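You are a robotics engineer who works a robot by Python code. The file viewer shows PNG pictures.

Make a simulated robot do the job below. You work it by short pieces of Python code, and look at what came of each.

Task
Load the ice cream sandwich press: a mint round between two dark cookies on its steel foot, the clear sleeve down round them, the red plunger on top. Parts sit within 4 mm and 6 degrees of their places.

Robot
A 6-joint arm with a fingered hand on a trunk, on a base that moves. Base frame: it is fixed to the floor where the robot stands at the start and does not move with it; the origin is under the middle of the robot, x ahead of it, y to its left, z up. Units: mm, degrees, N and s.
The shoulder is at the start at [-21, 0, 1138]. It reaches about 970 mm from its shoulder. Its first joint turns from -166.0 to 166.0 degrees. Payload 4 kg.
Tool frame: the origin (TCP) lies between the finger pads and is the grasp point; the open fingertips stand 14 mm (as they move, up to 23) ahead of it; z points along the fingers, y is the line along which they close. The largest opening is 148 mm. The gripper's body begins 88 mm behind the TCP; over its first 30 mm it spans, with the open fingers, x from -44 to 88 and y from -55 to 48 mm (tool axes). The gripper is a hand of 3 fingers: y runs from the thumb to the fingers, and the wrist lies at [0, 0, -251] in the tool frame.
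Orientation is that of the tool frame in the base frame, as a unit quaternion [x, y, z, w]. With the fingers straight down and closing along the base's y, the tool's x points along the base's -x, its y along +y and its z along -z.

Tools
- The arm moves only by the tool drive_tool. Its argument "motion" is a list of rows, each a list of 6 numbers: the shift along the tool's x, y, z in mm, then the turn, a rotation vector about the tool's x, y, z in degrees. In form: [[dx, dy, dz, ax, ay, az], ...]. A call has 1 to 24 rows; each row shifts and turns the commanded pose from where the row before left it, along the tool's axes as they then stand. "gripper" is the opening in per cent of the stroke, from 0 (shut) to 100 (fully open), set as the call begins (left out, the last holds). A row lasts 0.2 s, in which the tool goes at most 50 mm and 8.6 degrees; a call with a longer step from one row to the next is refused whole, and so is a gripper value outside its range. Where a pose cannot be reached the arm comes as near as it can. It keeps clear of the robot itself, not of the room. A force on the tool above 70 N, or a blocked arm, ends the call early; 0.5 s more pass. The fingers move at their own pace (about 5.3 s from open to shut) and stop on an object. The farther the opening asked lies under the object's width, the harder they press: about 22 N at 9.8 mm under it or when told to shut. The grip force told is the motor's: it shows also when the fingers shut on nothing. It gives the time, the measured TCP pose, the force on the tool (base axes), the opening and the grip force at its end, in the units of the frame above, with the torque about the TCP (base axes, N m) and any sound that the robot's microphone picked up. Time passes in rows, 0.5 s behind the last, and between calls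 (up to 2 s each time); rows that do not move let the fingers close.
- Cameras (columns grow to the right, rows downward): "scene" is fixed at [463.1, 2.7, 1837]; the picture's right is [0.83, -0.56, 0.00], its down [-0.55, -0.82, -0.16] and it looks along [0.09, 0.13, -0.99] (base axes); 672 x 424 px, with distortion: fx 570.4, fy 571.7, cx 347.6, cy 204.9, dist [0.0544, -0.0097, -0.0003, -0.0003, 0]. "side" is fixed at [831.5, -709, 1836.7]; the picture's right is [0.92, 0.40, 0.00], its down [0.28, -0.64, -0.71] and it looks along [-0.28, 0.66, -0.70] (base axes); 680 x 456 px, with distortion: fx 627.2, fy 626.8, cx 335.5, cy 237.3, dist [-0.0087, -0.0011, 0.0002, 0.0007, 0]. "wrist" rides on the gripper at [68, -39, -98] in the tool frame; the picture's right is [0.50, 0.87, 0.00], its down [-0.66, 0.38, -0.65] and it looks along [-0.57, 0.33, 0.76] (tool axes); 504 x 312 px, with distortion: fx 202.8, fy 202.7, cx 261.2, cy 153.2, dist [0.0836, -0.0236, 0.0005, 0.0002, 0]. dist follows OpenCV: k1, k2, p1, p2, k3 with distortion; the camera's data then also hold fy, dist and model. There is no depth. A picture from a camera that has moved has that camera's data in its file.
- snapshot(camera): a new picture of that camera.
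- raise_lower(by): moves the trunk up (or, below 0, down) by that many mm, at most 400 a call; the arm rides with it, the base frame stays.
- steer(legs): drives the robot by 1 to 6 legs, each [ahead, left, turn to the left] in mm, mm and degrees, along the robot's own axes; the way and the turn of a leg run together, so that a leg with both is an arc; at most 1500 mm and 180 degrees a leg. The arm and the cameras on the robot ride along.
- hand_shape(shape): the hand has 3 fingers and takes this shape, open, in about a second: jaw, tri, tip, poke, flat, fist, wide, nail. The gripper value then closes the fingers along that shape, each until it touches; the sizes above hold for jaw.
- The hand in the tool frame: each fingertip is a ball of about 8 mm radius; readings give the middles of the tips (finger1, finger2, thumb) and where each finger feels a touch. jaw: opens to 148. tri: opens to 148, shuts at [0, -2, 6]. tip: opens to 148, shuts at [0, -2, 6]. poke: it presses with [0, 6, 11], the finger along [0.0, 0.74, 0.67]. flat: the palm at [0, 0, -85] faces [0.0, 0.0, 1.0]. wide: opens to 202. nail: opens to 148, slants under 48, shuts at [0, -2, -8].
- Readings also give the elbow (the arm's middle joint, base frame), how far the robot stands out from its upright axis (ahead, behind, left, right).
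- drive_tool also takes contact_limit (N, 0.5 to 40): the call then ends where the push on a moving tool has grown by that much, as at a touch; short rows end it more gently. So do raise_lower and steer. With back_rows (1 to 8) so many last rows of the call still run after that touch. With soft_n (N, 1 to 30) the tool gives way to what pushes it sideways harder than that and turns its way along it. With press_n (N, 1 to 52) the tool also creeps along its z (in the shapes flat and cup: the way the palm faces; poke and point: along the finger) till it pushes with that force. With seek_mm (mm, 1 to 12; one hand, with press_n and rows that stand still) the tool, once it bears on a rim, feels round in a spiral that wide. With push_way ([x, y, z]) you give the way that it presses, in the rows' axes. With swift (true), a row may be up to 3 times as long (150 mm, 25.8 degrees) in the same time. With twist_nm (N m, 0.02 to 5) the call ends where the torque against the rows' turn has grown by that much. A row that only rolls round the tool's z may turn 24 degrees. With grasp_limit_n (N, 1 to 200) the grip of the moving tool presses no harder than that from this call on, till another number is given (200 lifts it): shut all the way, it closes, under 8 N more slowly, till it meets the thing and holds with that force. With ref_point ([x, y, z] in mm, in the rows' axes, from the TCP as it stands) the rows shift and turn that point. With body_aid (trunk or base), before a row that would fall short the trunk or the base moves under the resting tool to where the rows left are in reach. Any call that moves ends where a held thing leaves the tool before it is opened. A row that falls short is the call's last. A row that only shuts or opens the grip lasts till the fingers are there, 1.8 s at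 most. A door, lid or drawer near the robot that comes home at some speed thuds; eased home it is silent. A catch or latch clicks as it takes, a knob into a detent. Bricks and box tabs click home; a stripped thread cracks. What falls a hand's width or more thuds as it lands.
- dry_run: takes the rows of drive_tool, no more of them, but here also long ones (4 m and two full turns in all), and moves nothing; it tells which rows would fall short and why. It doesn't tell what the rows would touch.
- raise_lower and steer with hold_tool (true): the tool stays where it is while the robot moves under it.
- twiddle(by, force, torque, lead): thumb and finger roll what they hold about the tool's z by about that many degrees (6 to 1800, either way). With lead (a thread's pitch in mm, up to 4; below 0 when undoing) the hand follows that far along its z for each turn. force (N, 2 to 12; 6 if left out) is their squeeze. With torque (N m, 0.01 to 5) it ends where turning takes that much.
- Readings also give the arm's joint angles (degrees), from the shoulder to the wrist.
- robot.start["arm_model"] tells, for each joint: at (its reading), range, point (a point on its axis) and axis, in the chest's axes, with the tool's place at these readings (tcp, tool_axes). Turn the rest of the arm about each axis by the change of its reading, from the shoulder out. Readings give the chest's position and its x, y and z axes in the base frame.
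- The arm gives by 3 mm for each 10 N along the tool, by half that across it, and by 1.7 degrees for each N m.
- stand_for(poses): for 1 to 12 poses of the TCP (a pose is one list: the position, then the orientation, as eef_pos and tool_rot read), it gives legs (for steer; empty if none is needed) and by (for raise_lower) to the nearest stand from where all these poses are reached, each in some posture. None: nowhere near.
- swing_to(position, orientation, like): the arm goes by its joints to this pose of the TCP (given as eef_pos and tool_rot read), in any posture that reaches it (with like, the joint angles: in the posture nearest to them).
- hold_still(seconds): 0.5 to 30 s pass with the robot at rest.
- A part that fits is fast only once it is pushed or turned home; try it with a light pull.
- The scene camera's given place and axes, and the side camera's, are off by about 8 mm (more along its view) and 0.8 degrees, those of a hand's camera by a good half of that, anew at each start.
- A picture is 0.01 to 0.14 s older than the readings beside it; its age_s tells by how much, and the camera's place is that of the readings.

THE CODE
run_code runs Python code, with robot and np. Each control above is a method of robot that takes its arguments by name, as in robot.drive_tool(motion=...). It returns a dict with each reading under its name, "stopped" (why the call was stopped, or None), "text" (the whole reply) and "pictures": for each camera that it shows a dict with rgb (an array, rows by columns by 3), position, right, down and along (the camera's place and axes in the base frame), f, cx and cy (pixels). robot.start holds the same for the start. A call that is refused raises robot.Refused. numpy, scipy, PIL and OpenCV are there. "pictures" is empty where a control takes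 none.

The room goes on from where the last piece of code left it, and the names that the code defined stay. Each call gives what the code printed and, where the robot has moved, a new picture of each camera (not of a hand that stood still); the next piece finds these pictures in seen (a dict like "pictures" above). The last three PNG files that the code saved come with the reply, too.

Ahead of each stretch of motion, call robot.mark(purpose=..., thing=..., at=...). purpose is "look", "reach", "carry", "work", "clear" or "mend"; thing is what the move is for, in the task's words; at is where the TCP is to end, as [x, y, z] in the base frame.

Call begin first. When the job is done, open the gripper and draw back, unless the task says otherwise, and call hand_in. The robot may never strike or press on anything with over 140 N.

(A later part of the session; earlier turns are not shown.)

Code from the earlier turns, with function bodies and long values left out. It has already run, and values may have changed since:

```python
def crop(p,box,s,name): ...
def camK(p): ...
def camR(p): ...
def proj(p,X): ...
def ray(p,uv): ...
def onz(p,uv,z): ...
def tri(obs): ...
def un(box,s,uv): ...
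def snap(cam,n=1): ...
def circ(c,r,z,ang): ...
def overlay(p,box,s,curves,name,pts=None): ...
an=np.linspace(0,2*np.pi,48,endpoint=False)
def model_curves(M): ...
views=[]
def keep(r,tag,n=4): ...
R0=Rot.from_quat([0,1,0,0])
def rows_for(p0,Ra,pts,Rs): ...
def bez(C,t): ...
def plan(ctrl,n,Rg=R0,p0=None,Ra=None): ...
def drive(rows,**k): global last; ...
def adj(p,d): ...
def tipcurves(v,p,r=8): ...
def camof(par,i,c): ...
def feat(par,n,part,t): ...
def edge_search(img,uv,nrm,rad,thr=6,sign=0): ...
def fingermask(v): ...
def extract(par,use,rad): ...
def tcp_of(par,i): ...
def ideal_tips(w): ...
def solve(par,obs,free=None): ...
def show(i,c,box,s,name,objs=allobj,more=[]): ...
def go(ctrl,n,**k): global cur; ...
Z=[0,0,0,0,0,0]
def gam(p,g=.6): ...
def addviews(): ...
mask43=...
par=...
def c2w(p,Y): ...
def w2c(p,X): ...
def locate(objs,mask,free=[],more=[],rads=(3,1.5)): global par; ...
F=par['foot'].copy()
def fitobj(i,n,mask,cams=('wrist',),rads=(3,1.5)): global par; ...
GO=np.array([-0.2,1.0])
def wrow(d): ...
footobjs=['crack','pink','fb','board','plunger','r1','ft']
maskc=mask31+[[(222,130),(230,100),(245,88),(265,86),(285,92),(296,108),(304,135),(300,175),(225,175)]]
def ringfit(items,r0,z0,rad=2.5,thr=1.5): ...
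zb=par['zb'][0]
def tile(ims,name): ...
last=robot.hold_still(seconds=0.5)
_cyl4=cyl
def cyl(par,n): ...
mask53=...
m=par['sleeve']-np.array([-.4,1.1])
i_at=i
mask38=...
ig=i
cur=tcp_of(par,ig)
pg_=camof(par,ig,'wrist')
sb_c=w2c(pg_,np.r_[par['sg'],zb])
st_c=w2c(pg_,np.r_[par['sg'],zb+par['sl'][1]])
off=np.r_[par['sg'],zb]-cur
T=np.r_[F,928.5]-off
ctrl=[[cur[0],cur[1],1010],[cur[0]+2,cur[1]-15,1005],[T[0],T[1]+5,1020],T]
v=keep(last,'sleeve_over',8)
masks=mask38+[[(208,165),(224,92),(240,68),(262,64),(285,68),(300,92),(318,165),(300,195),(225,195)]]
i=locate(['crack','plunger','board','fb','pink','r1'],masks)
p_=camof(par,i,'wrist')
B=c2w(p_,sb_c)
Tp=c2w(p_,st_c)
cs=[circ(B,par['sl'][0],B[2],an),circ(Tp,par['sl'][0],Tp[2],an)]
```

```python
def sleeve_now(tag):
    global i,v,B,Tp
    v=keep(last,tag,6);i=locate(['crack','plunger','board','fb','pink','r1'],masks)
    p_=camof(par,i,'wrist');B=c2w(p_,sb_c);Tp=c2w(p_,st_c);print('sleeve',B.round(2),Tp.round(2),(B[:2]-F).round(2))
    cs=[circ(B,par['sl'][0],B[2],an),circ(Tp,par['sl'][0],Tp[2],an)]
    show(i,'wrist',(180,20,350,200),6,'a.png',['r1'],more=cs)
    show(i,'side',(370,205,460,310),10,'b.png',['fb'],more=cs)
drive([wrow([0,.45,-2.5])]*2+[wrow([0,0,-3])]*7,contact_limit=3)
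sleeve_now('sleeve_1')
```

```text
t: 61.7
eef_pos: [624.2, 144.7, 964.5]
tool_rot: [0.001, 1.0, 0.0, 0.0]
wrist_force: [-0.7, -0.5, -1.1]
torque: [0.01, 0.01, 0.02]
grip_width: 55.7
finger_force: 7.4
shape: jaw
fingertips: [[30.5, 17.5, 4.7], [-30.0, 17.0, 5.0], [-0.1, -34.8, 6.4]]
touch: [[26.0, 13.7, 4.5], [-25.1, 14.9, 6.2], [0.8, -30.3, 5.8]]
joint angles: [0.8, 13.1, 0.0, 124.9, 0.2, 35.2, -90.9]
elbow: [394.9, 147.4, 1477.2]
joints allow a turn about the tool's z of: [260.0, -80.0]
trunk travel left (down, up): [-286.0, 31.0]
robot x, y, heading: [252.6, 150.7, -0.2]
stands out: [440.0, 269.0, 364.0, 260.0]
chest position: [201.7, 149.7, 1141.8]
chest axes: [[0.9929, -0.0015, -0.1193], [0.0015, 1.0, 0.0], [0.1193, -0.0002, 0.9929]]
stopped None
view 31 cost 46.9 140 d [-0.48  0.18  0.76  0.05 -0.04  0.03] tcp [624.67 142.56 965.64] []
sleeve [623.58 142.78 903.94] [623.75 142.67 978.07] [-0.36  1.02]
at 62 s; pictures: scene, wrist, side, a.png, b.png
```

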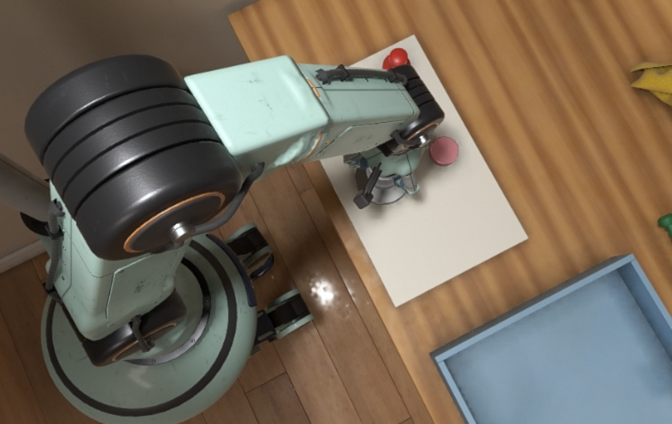

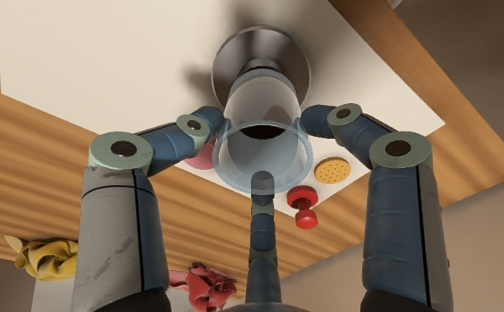

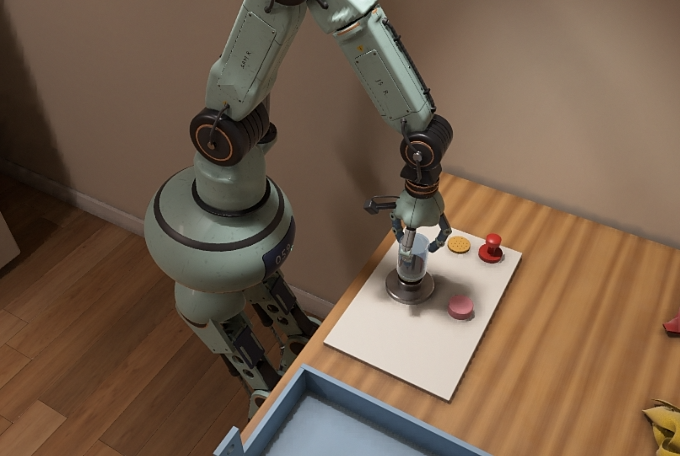

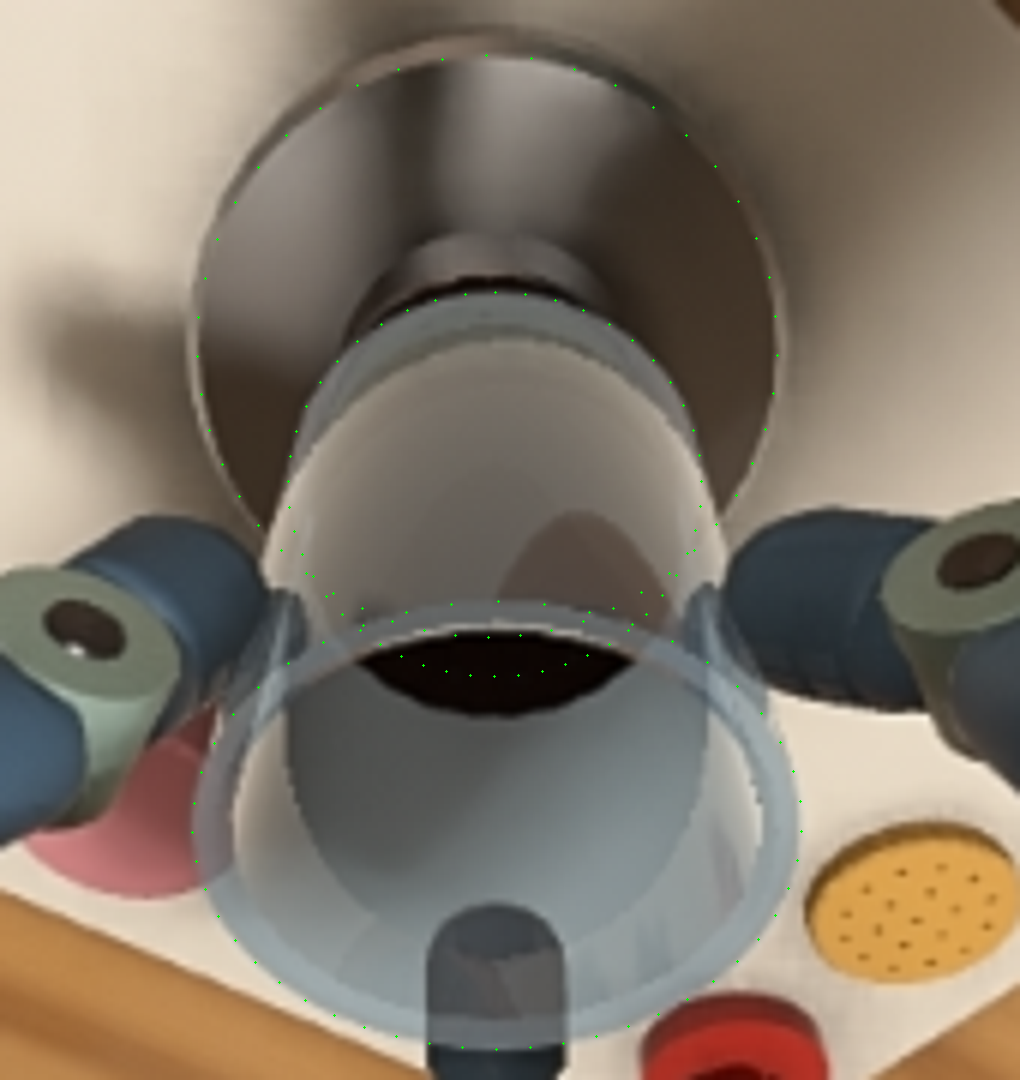

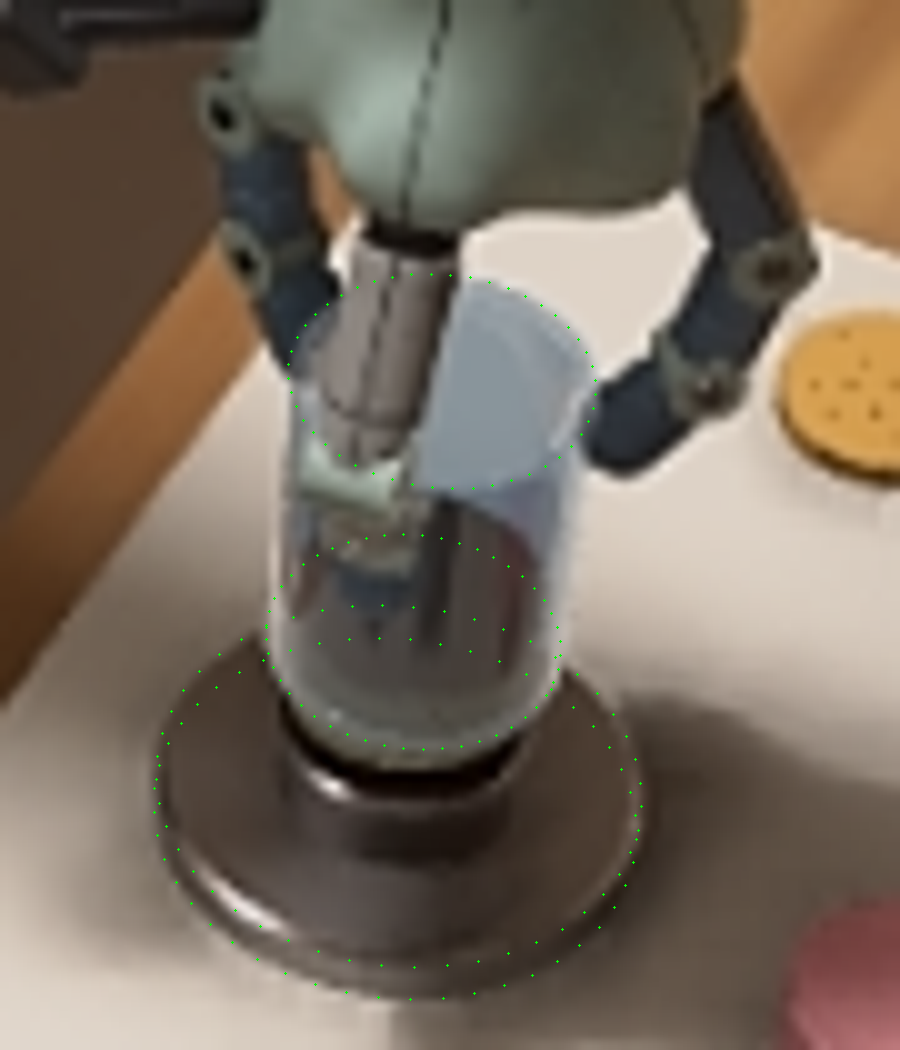

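```python
drive([wrow([.12,-.3,-3.5])]*2+[wrow([0,0,-3.5])]*8+[wrow([0,0,-1.5])]*5,contact_limit=3)
sleeve_now('sleeve_2')
```

```text
t: 65.2
eef_pos: [623.8, 141.5, 926.8]
tool_rot: [0.001, 1.0, 0.0, 0.0]
wrist_force: [-0.3, -0.4, 1.1]
torque: [0.03, 0.0, 0.03]
grip_width: 55.6
finger_force: 8.5
shape: jaw
fingertips: [[31.0, 16.8, 6.1], [-29.9, 17.4, 5.7], [-0.1, -34.8, 6.4]]
touch: [[26.1, 14.1, 6.1], [-24.5, 14.8, 6.4], [0.7, -29.9, 6.4]]
joint angles: [0.9, 18.1, 0.0, 126.0, 0.2, 29.0, -91.1]
elbow: [419.9, 146.5, 1462.0]
joints allow a turn about the tool's z of: [260.0, -80.0]
trunk travel left (down, up): [-286.0, 31.0]
robot x, y, heading: [252.6, 150.7, -0.2]
stands out: [440.0, 269.0, 364.0, 260.0]
chest position: [201.5, 149.7, 1141.8]
chest axes: [[0.9929, -0.0015, -0.1191], [0.0015, 1.0, 0.0], [0.1191, -0.0002, 0.9929]]
stopped in row 15: the force on the tool changed by as much as was asked; the commanded pose now lies on the row's line, as far along as the tool got
stopped stopped in row 15: the force on the tool changed by as much as was asked; the commanded pose now lies on the row's line, as far along as the tool got
view 32 cost 50.1 170 d [0.03 0.01 0.78 0.08 0.   0.06] tcp [624.71 141.65 926.82] []
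sleeve [623.82 141.88 865.21] [623.89 141.77 939.33] [-0.12  0.11]
at 65 s; pictures: scene, wrist, side, a.png, b.png
```

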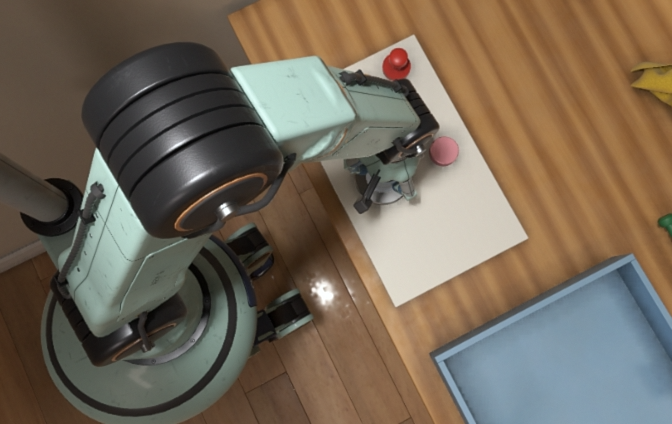

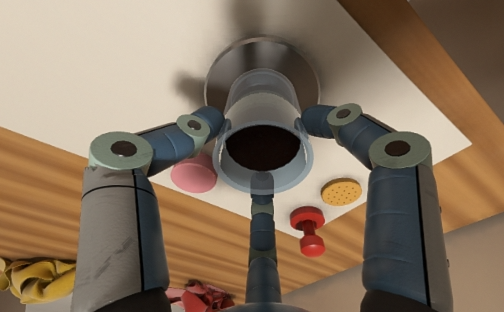

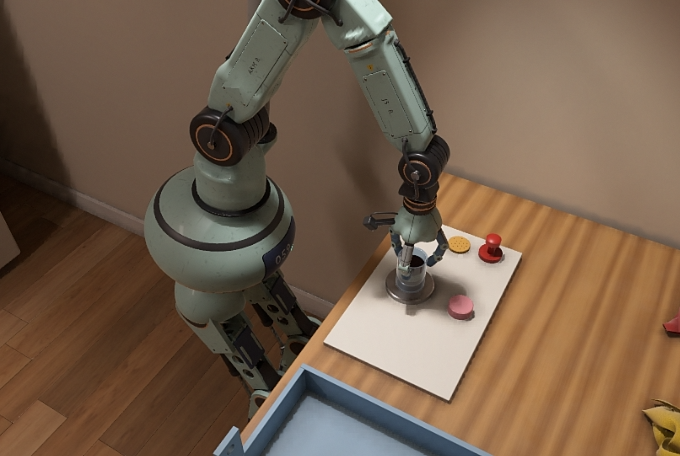

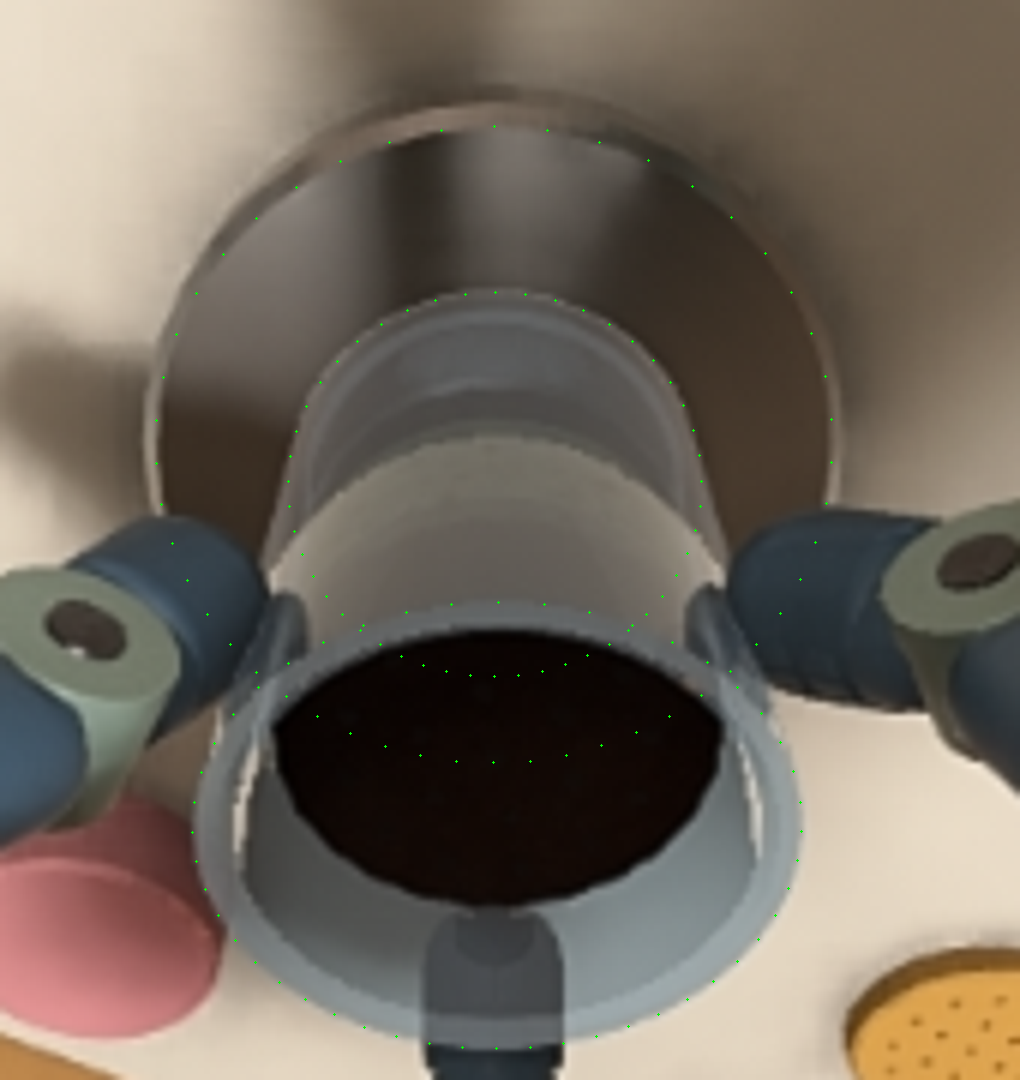

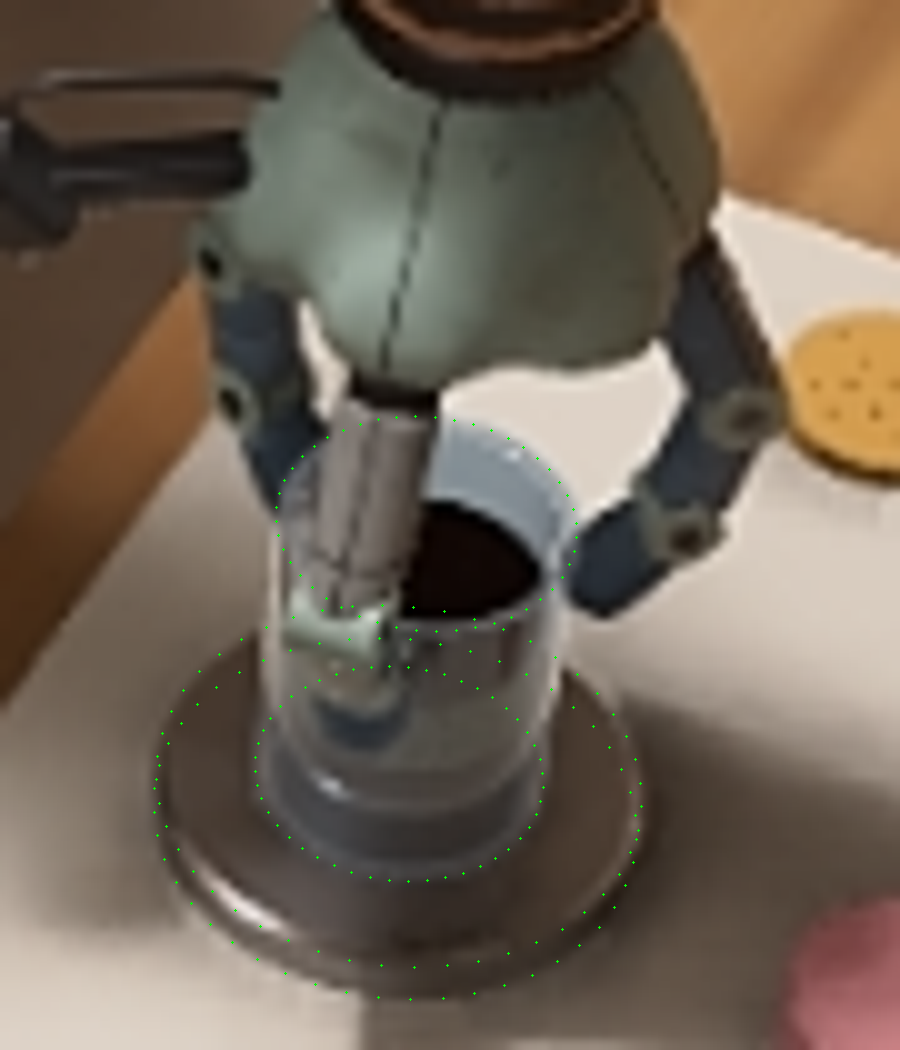

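```python
pl=par['plunger']
def plc(c,z): return [circ(c,24.6,z,an),circ(c,24.6,z+12,an),circ(c,15,z+42,an),circ(c,15,z+54,an),circ(c,.1,z+58,an)]
ns=[]
for k,j in enumerate((5,10,28)):
    p_=camof(par,j,'wrist');u=proj(p_,np.r_[pl,zb+30])[0].astype(int)
    overlay(p_,(u[0]-35,u[1]-40,u[0]+35,u[1]+40),8,plc(pl,zb),'t%d.png'%k);ns.append('t%d.png'%k)
tile(ns,'a.png')
import os
for n in ns: os.remove(n)
overlay(camof(par,0,'side'),(470,225,515,272),16,plc(pl,zb),'b.png')
```

```text
at 65 s; pictures: a.png, b.png
```

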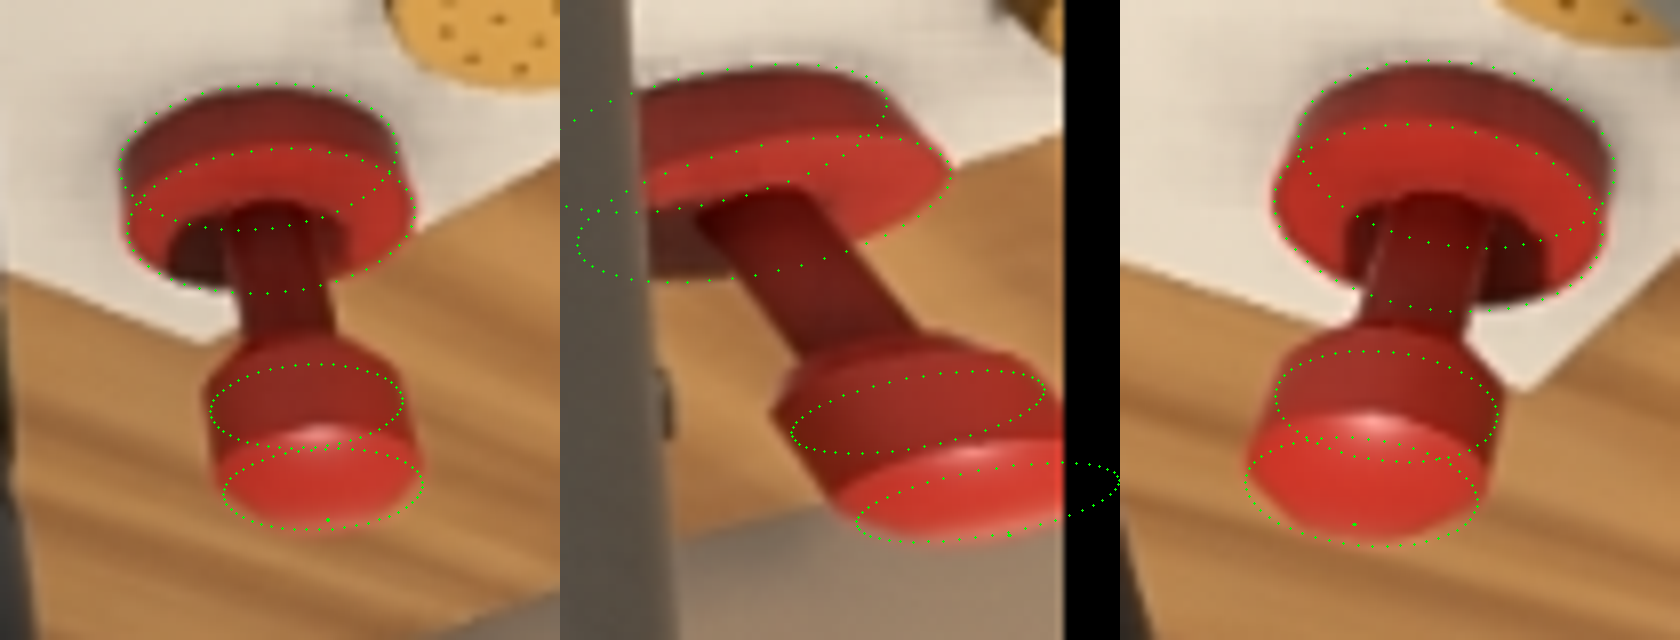

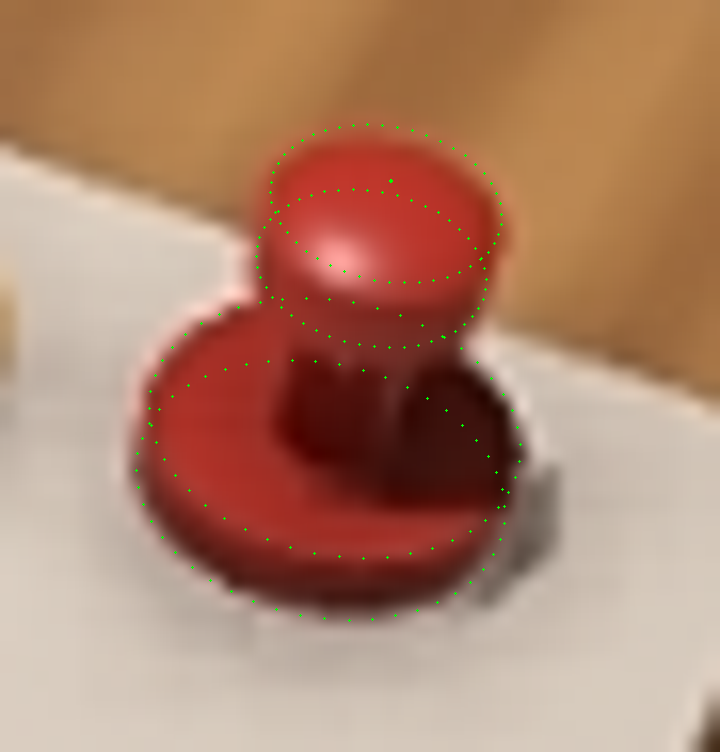

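```python
cur=tcp_of(par,len(views)-1)
robot.mark(purpose="clear",thing="clear sleeve",at=list(map(float,cur)))
drive([Z],gripper=51)
m=par['plunger']-np.array([-.5,1.])
ctrl=[[cur[0],cur[1],1000],[cur[0],cur[1],985],[m[0]-10,m[1]-10,990],[m[0],m[1],935]]
print(plan(ctrl,12,p0=cur,Ra=R0)[1].round())
robot.mark(purpose="reach",thing="red plunger",at=[m[0],m[1],903.4])
go(ctrl,12)
v=keep(last,'over_plunger',6)
i=locate(['crack','plunger','board','pink'],mask53,free=['plunger'])
def plc(c,z): return [circ(c,24.6,z,an),circ(c,24.6,z+12,an),circ(c,16,z+39,an),circ(c,16,z+51,an)]
show(i,'wrist',(0,0,504,290),3,'b.png',['crack','board','pink'],more=plc(par['plunger'],zb))
show(i,'side',(370,225,450,315),11,'c.png',['fb'],more=[circ(F,29.56,zb+12.2,an),circ(F,29.56,zb+86.3,an)])
```

```text
t: 66.1
eef_pos: [623.8, 141.5, 926.4]
tool_rot: [0.001, 1.0, 0.0, 0.0]
wrist_force: [0.1, -0.7, 0.6]
mean force: [-0.09, -0.15, 0.51]
torque: [-0.03, 0.01, -0.01]
grip_width: 74.7
finger_force: 0.0
shape: jaw
fingertips: [[39.1, 21.9, 6.0], [-39.0, 23.0, 6.5], [0.3, -45.5, 5.6]]
joint angles: [0.9, 18.2, 0.0, 126.0, 0.2, 29.0, -91.1]
elbow: [423.1, 146.9, 1458.7]
joints allow a turn about the tool's z of: [260.0, -80.0]
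trunk travel left (down, up): [-286.0, 31.0]
robot x, y, heading: [252.6, 150.7, -0.2]
stands out: [444.0, 269.0, 364.0, 260.0]
chest position: [201.6, 149.7, 1141.8]
chest axes: [[0.9929, -0.0015, -0.1192], [0.0015, 1.0, 0.0], [0.1192, -0.0002, 0.9929]]
stopped None
[[625. 142. 936.]
 [625. 142. 952.]
 [630. 148. 971.]
 [644. 165. 982.]
 [663. 186. 983.]
 [681. 208. 981.]
 [700. 230. 977.]
 [718. 250. 972.]
 [734. 268. 964.]
 [746. 282. 954.]
 [754. 291. 943.]
 [756. 294. 935.]]
t: 69.0
eef_pos: [758.3, 295.6, 934.4]
tool_rot: [0.001, 1.0, 0.0, 0.0]
wrist_force: [-0.7, 0.3, -0.3]
torque: [0.01, 0.0, -0.03]
grip_width: 75.0
finger_force: 0.0
shape: jaw
fingertips: [[39.1, 21.9, 6.0], [-40.6, 23.0, 6.0], [0.3, -45.5, 5.6]]
joint angles: [-15.9, 33.7, 0.0, 93.9, -2.6, 45.9, -72.3]
elbow: [493.8, 214.1, 1398.2]
joints allow a turn about the tool's z of: [240.0, -100.0]
trunk travel left (down, up): [-286.0, 31.0]
robot x, y, heading: [252.6, 150.7, -0.2]
stands out: [576.0, 269.0, 364.0, 260.0]
chest position: [201.5, 149.7, 1141.9]
chest axes: [[0.9929, -0.0015, -0.1191], [0.0015, 1.0, 0.0], [0.1191, -0.0002, 0.9929]]
stopped None
view 33 cost 51.3 80 d [-0.49 -0.94  1.85 -0.02  0.03 -0.  ] tcp [756.95 294.59 933.79] [('plunger', array([755.98, 294.15]), array([0.24, 0.27]))]
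Traceback (most recent call last):
  File "code36", line 13, in <module>
    show(i,'wrist',(0,0,504,290),3,'b.png',['crack','board','pink'],more=plc(par['plunger'],zb))
    ~~~~^^^^^^^^^^^^^^^^^^^^^^^^^^^^^^^^^^^^^^^^^^^^^^^^^^^^^^^^^^^^^^^^^^^^^^^^^^^^^^^^^^^^^^^^
  File "code10", line 117, in show
    overlay(camof(par,i,c),box,s,cs,name)
    ~~~~~~~^^^^^^^^^^^^^^^^^^^^^^^^^^^^^^
  File "code4", line 18, in overlay
    for u in uv: cv2.circle(im,(int(round(u[0])),int(round(u[1]))),1,(0,255,0),-1)
                 ~~~~~~~~~~^^^^^^^^^^^^^^^^^^^^^^^^^^^^^^^^^^^^^^^^^^^^^^^^^^^^^^^
cv2.error: OpenCV(4.12.0) :-1: error: (-5:Bad argument) in function 'circle'
> Overload resolution failed:
>  - Can't parse 'center'. Sequence item with index 0 has a wrong type
>  - Can't parse 'center'. Sequence item with index 0 has a wrong type
at 69 s; pictures: scene, wrist, side
```

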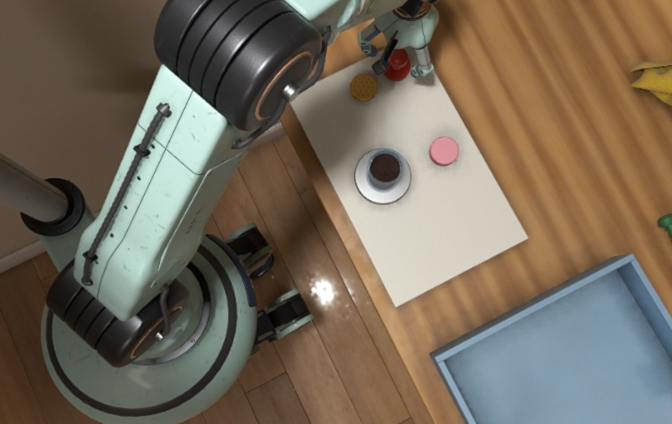

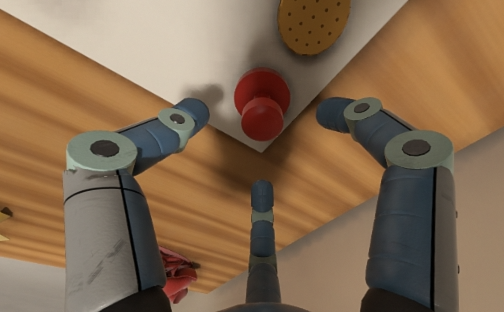

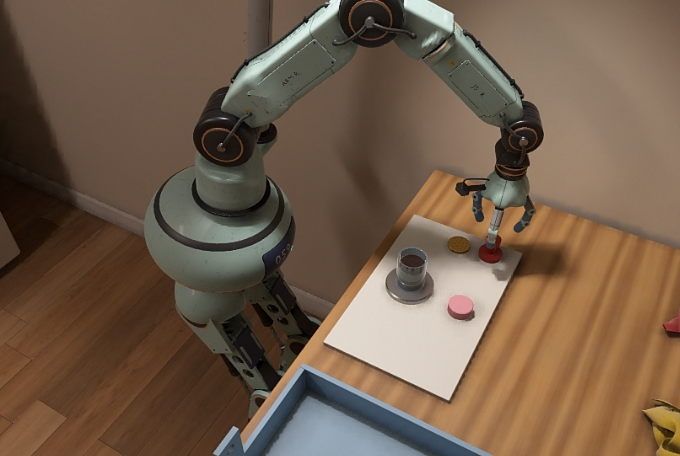

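```python
cur=tcp_of(par,len(views)-1);m=par['plunger']-np.array([-.5,.8])
robot.mark(purpose="reach",thing="red plunger",at=[m[0],m[1],903])
go([[m[0],m[1],920],[m[0],m[1],903]],5,gripper=31)
drive([Z],gripper=0,grasp_limit_n=7.5)
v=keep(last,'grip_plunger',6);par['pg']=par['plunger'].copy()
mask20=[[(80,312),(105,140),(190,116),(225,110),(246,120),(246,140),(220,162),(175,185),(185,312)],[(348,312),(350,175),(310,155),(280,140),(280,114),(345,108),(375,130),(415,135),(445,312)],[(242,312),(247,160),(278,160),(286,312)]]
i=locate(['crack','pg','board','pink'],mask20,free=['pg']);ig=i
show(i,'wrist',(190,50,340,190),7,'a.png',[],more=plc(par['pg'],zb))
show(i,'side',(370,190,550,315),6,'c.png',['fb'],more=[circ(F,29.56,zb+12.2,an),circ(F,29.56,zb+86.3,an)])
```

```text
t: 70.5
eef_pos: [757.3, 294.3, 903.4]
tool_rot: [0.001, 1.0, 0.0, 0.0]
wrist_force: [-0.1, -0.1, 0.3]
torque: [0.0, 0.04, -0.02]
grip_width: 46.2
finger_force: 0.2
shape: jaw
fingertips: [[27.3, 15.3, 4.7], [-25.4, 15.2, 6.8], [0.1, -31.5, 5.5]]
joint angles: [-15.6, 36.7, 0.0, 94.3, -2.7, 42.5, -72.5]
elbow: [508.4, 216.4, 1387.0]
joints allow a turn about the tool's z of: [240.0, -100.0]
trunk travel left (down, up): [-286.0, 31.0]
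robot x, y, heading: [252.6, 150.7, -0.2]
stands out: [570.0, 269.0, 365.0, 260.0]
chest position: [201.6, 149.7, 1141.8]
chest axes: [[0.9929, -0.0015, -0.1192], [0.0015, 1.0, 0.0], [0.1192, -0.0001, 0.9929]]
stopped None
t: 71.8
eef_pos: [757.4, 294.3, 903.3]
tool_rot: [0.001, 1.0, 0.0, 0.0]
wrist_force: [0.1, 0.7, 0.0]
mean force: [0.19, 0.18, 0.05]
torque: [-0.02, 0.02, 0.01]
grip_width: 29.5
finger_force: 7.2
shape: jaw
fingertips: [[19.1, 10.7, 4.8], [-19.0, 11.4, 4.5], [0.1, -20.2, 5.5]]
touch: [[14.6, 9.1, 4.3], [-13.7, 7.2, 5.1], [0.7, -15.2, 4.4]]
joint angles: [-15.6, 36.7, 0.0, 94.3, -2.7, 42.5, -72.5]
elbow: [508.4, 216.4, 1387.0]
joints allow a turn about the tool's z of: [240.0, -100.0]
trunk travel left (down, up): [-286.0, 31.0]
robot x, y, heading: [252.6, 150.7, -0.2]
stands out: [565.0, 269.0, 364.0, 260.0]
chest position: [201.6, 149.7, 1141.8]
chest axes: [[0.9929, -0.0015, -0.1192], [0.0015, 1.0, 0.0], [0.1192, -0.0002, 0.9929]]
stopped None
view 34 cost 49.1 54 d [-0.35 -0.24  0.07 -0.01  0.04  0.06] tcp [757.13 292.79 903.59] [('pg', array([756.11, 293.48]), array([0.3 , 0.36]))]
at 72 s; pictures: scene, wrist, side, a.png, c.png
```

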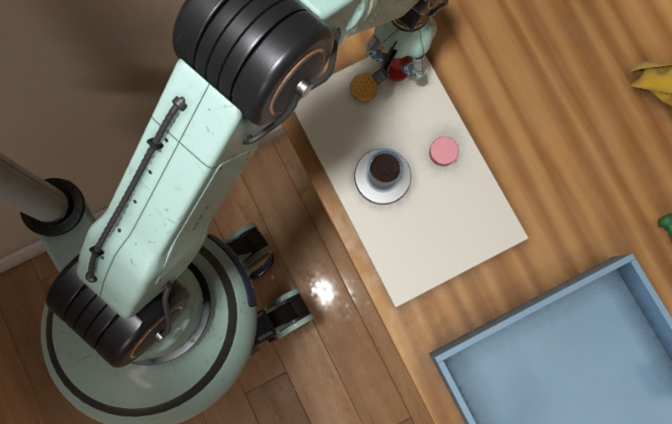

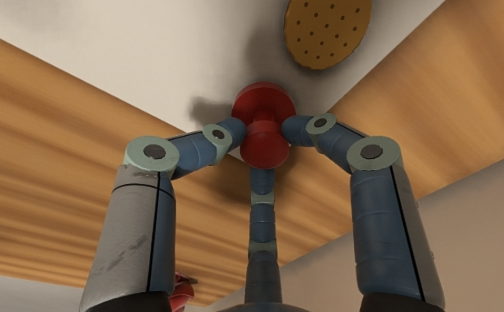

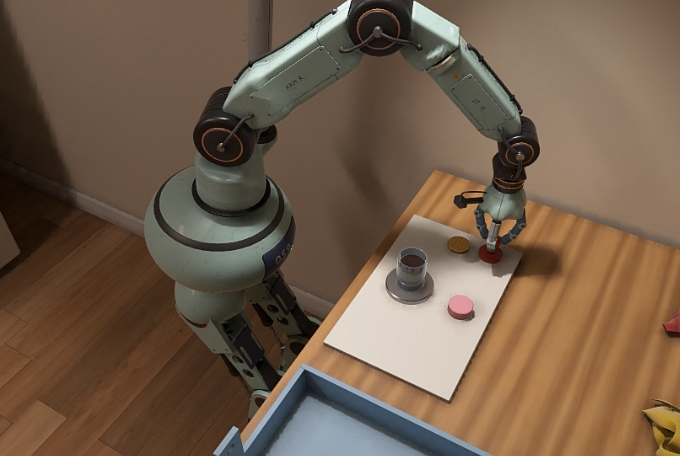

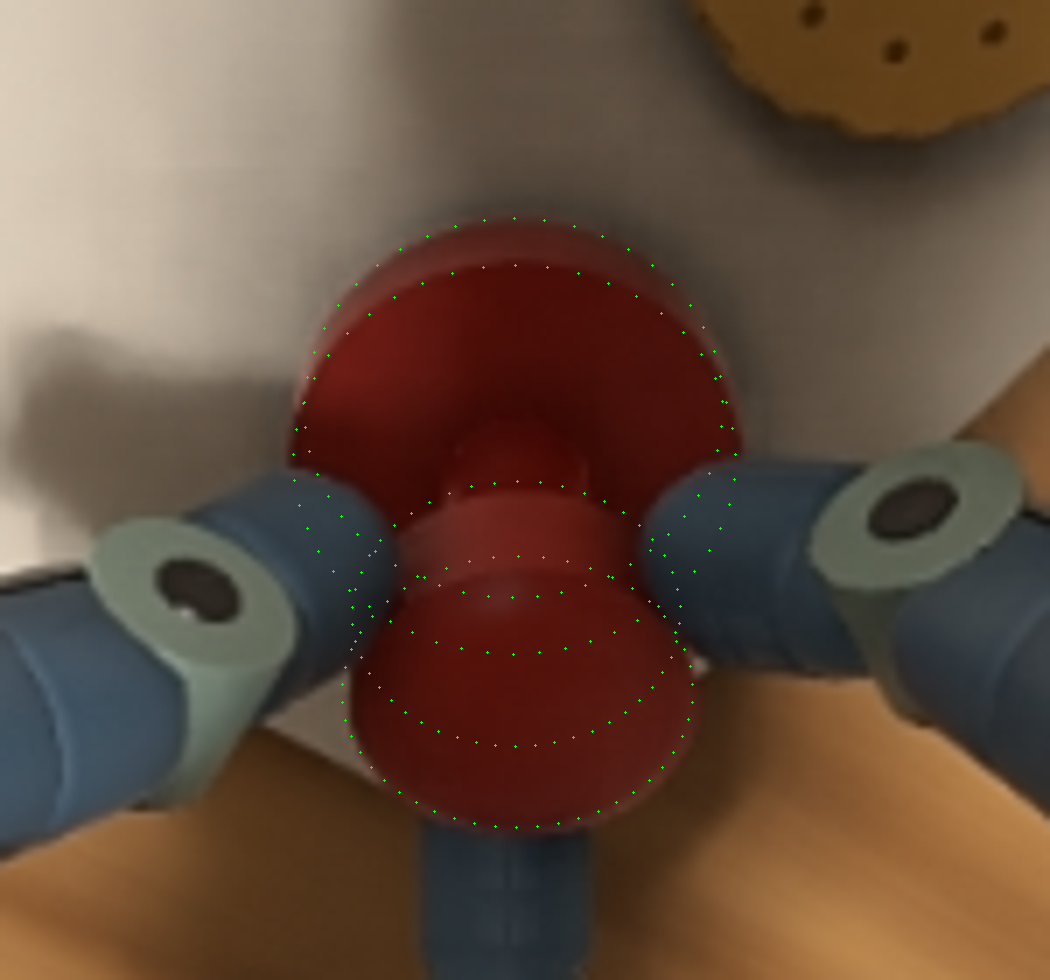

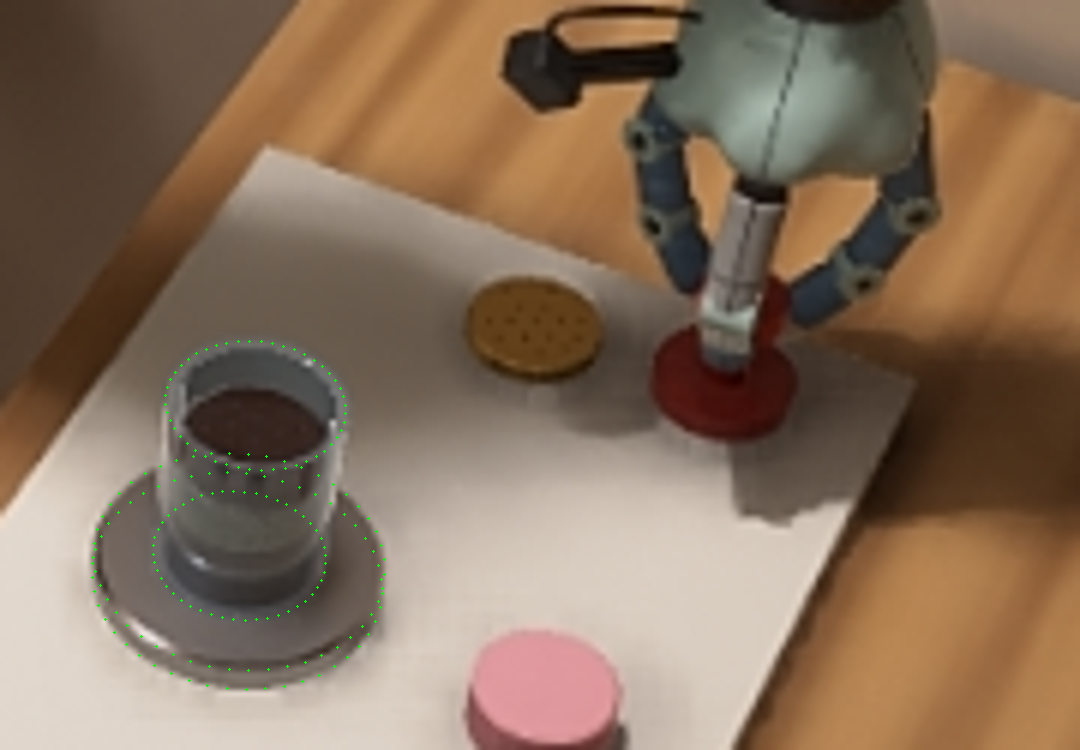

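```python
cur=tcp_of(par,ig);pg_=camof(par,ig,'wrist')
pb_c=w2c(pg_,np.r_[par['pg'],zb])
off=np.r_[par['pg'],zb]-cur;T=np.r_[F,948]-off;print(off,T)
ctrl=[[cur[0],cur[1],1005],[cur[0]-25,cur[1]-28,1018],[T[0]+3,T[1]+4,1030],T]
print(plan(ctrl,15,p0=cur,Ra=R0)[1].round())
robot.mark(purpose="carry",thing="red plunger",at=[float(T[0]),float(T[1]),972.5])
go(ctrl,15)
maskp=mask20+[[(226,130),(230,80),(242,55),(262,50),(284,55),(296,80),(302,130),(295,175),(235,175)]]
def pl_now(tag):
    global i,v,B
    v=keep(last,tag,6);i=locate(['crack','board','fb','pink','r1'],maskp)
    B=c2w(camof(par,i,'wrist'),pb_c);print('plunger',B.round(2),(B[:2]-F).round(2))
    cs=plc(B,B[2])[:2]+[circ(F,29.56,zb+86.6,an)]
    show(i,'wrist',(195,15,335,175),7,'a.png',['r1'],more=cs)
    show(i,'side',(370,205,460,310),10,'b.png',['fb'],more=cs)
pl_now('pl_over')
```

```text
[ -1.02322896   0.682933   -51.18954866] [624.96675267 141.08207061 999.18954866]
[[ 757.  293.  911.]
 [ 757.  292.  923.]
 [ 755.  291.  939.]
 [ 752.  287.  958.]
 [ 745.  279.  977.]
 [ 734.  266.  993.]
 [ 719.  250. 1004.]
 [ 703.  231. 1011.]
 [ 687.  213. 1015.]
 [ 672.  195. 1016.]
 [ 657.  178. 1016.]
 [ 644.  164. 1014.]
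 [ 634.  152. 1011.]
 [ 627.  144. 1005.]
 [ 625.  141.  999.]]
t: 75.2
eef_pos: [625.1, 140.9, 999.0]
tool_rot: [0.001, 1.0, 0.0, 0.0]
wrist_force: [-0.6, -0.9, -0.6]
torque: [0.02, 0.0, -0.03]
grip_width: 28.8
finger_force: 7.0
shape: jaw
fingertips: [[20.4, 11.3, 5.1], [-19.0, 11.4, 4.5], [0.1, -20.2, 5.5]]
touch: [[14.3, 9.5, 5.1], [-14.6, 9.1, 5.0], [1.2, -15.4, 5.5]]
joint angles: [1.3, 9.1, 0.0, 123.4, 0.3, 40.6, -91.5]
elbow: [371.2, 145.9, 1488.2]
joints allow a turn about the tool's z of: [260.0, -80.0]
trunk travel left (down, up): [-286.0, 31.0]
robot x, y, heading: [252.6, 150.7, -0.2]
stands out: [432.0, 269.0, 364.0, 260.0]
chest position: [201.7, 149.6, 1141.9]
chest axes: [[0.9929, -0.0015, -0.1192], [0.0015, 1.0, 0.0], [0.1192, -0.0002, 0.9929]]
stopped None
view 35 cost 48.3 108 d [-0.45 -0.56  0.3  -0.02  0.07 -0.04] tcp [624.51 139.56 999.41] []
plunger [623.53 140.52 948.31] [-0.42 -1.25]
at 75 s; pictures: scene, wrist, side, a.png, b.png
```

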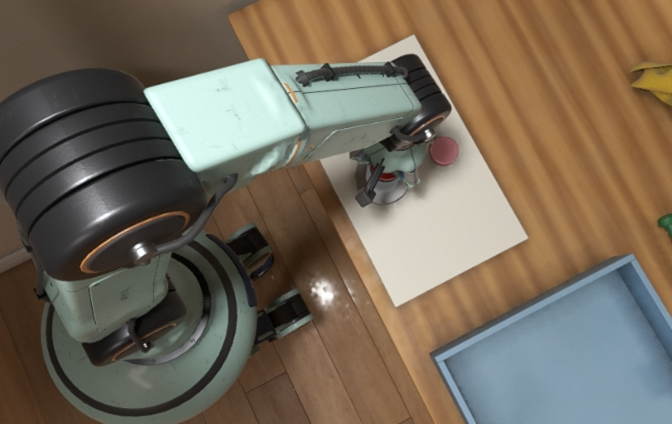

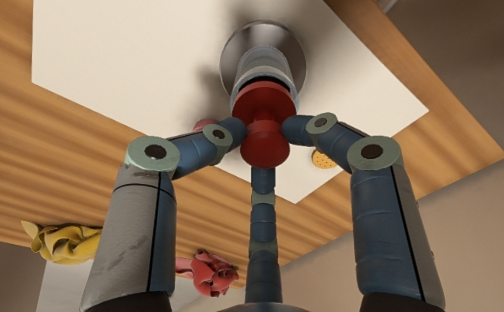

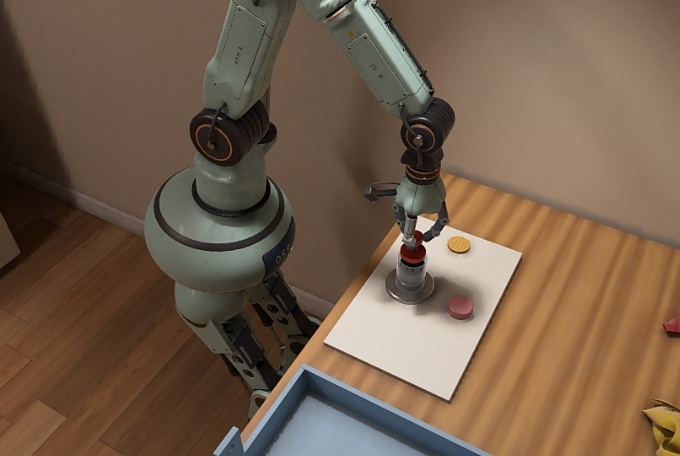

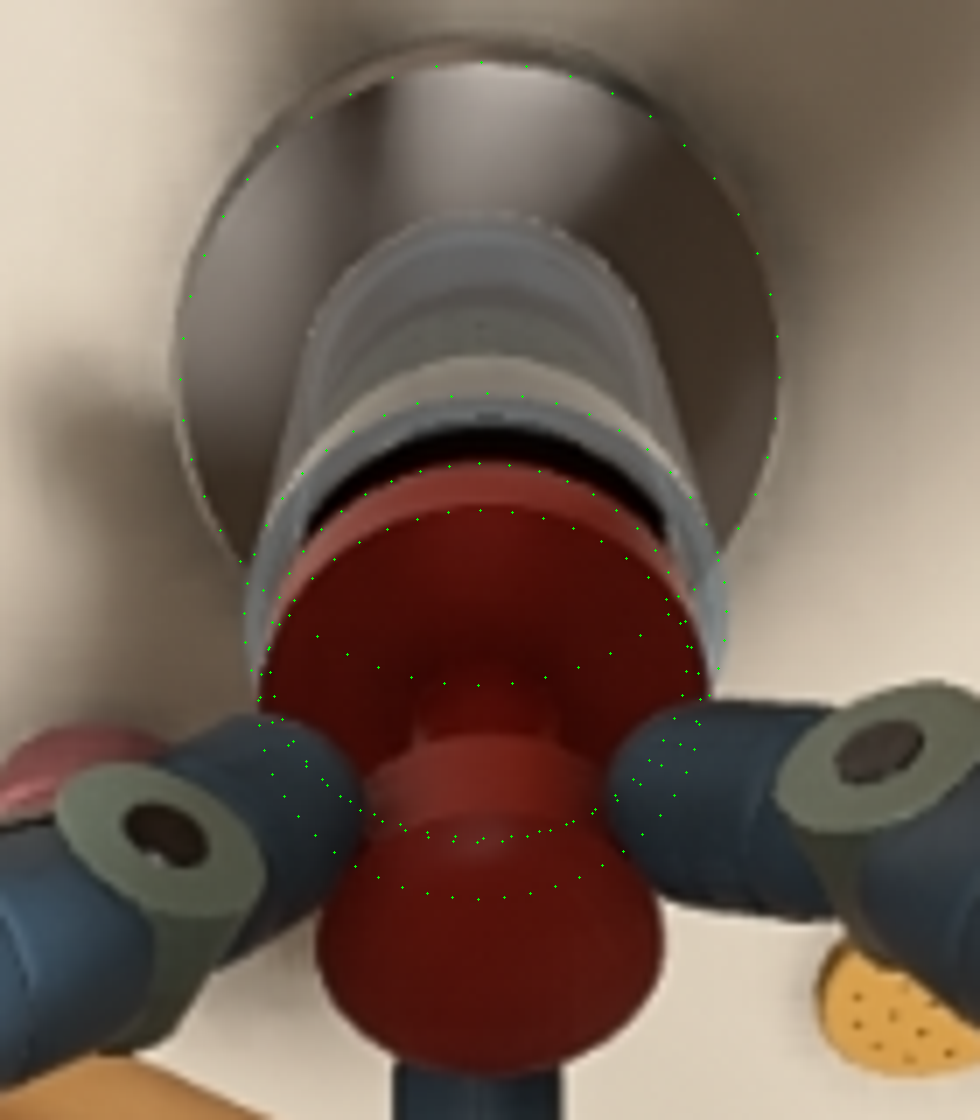

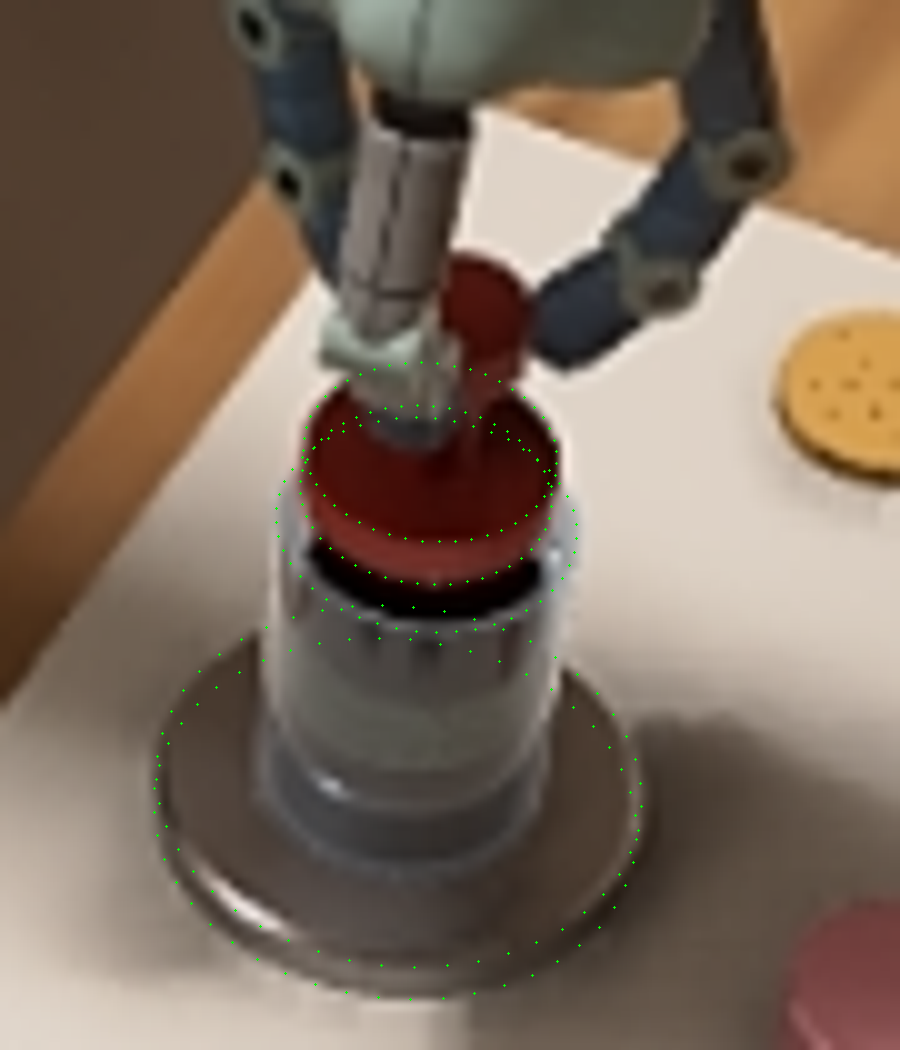

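```python
drive([wrow([.25,.3,-2.5])]*2+[wrow([0,0,-3])]*6+[wrow([0,0,-1.3])]*6,contact_limit=2.5)
pl_now('pl_down')
```

```text
t: 78.4
eef_pos: [624.3, 141.3, 973.6]
tool_rot: [0.001, 1.0, 0.0, 0.0]
wrist_force: [0.0, -0.4, 0.7]
torque: [-0.01, 0.02, -0.01]
grip_width: 29.4
finger_force: 7.3
shape: jaw
fingertips: [[19.4, 11.6, 5.3], [-19.0, 11.4, 4.5], [0.1, -20.2, 5.5]]
touch: [[14.1, 9.8, 5.0], [-14.2, 8.1, 5.1], [1.0, -13.8, 4.9]]
joint angles: [1.0, 12.2, 0.0, 124.5, 0.2, 36.5, -91.2]
elbow: [389.4, 148.2, 1478.1]
joints allow a turn about the tool's z of: [260.0, -80.0]
trunk travel left (down, up): [-286.0, 31.0]
robot x, y, heading: [252.6, 150.7, -0.2]
stands out: [433.0, 269.0, 364.0, 260.0]
chest position: [201.5, 149.7, 1141.8]
chest axes: [[0.9929, -0.0015, -0.1192], [0.0015, 1.0, 0.0], [0.1192, -0.0002, 0.9929]]
stopped in row 13: the force on the tool changed by as much as was asked; the commanded pose now lies on the row's line, as far along as the tool got
stopped stopped in row 13: the force on the tool changed by as much as was asked; the commanded pose now lies on the row's line, as far along as the tool got
view 36 cost 48.7 113 d [-0.58  0.6  -0.26 -0.    0.03  0.01] tcp [624.82 141.5  973.59] []
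plunger [624.   142.38 922.55] [0.06 0.62]
at 78 s; pictures: scene, wrist, side, a.png, b.png
```

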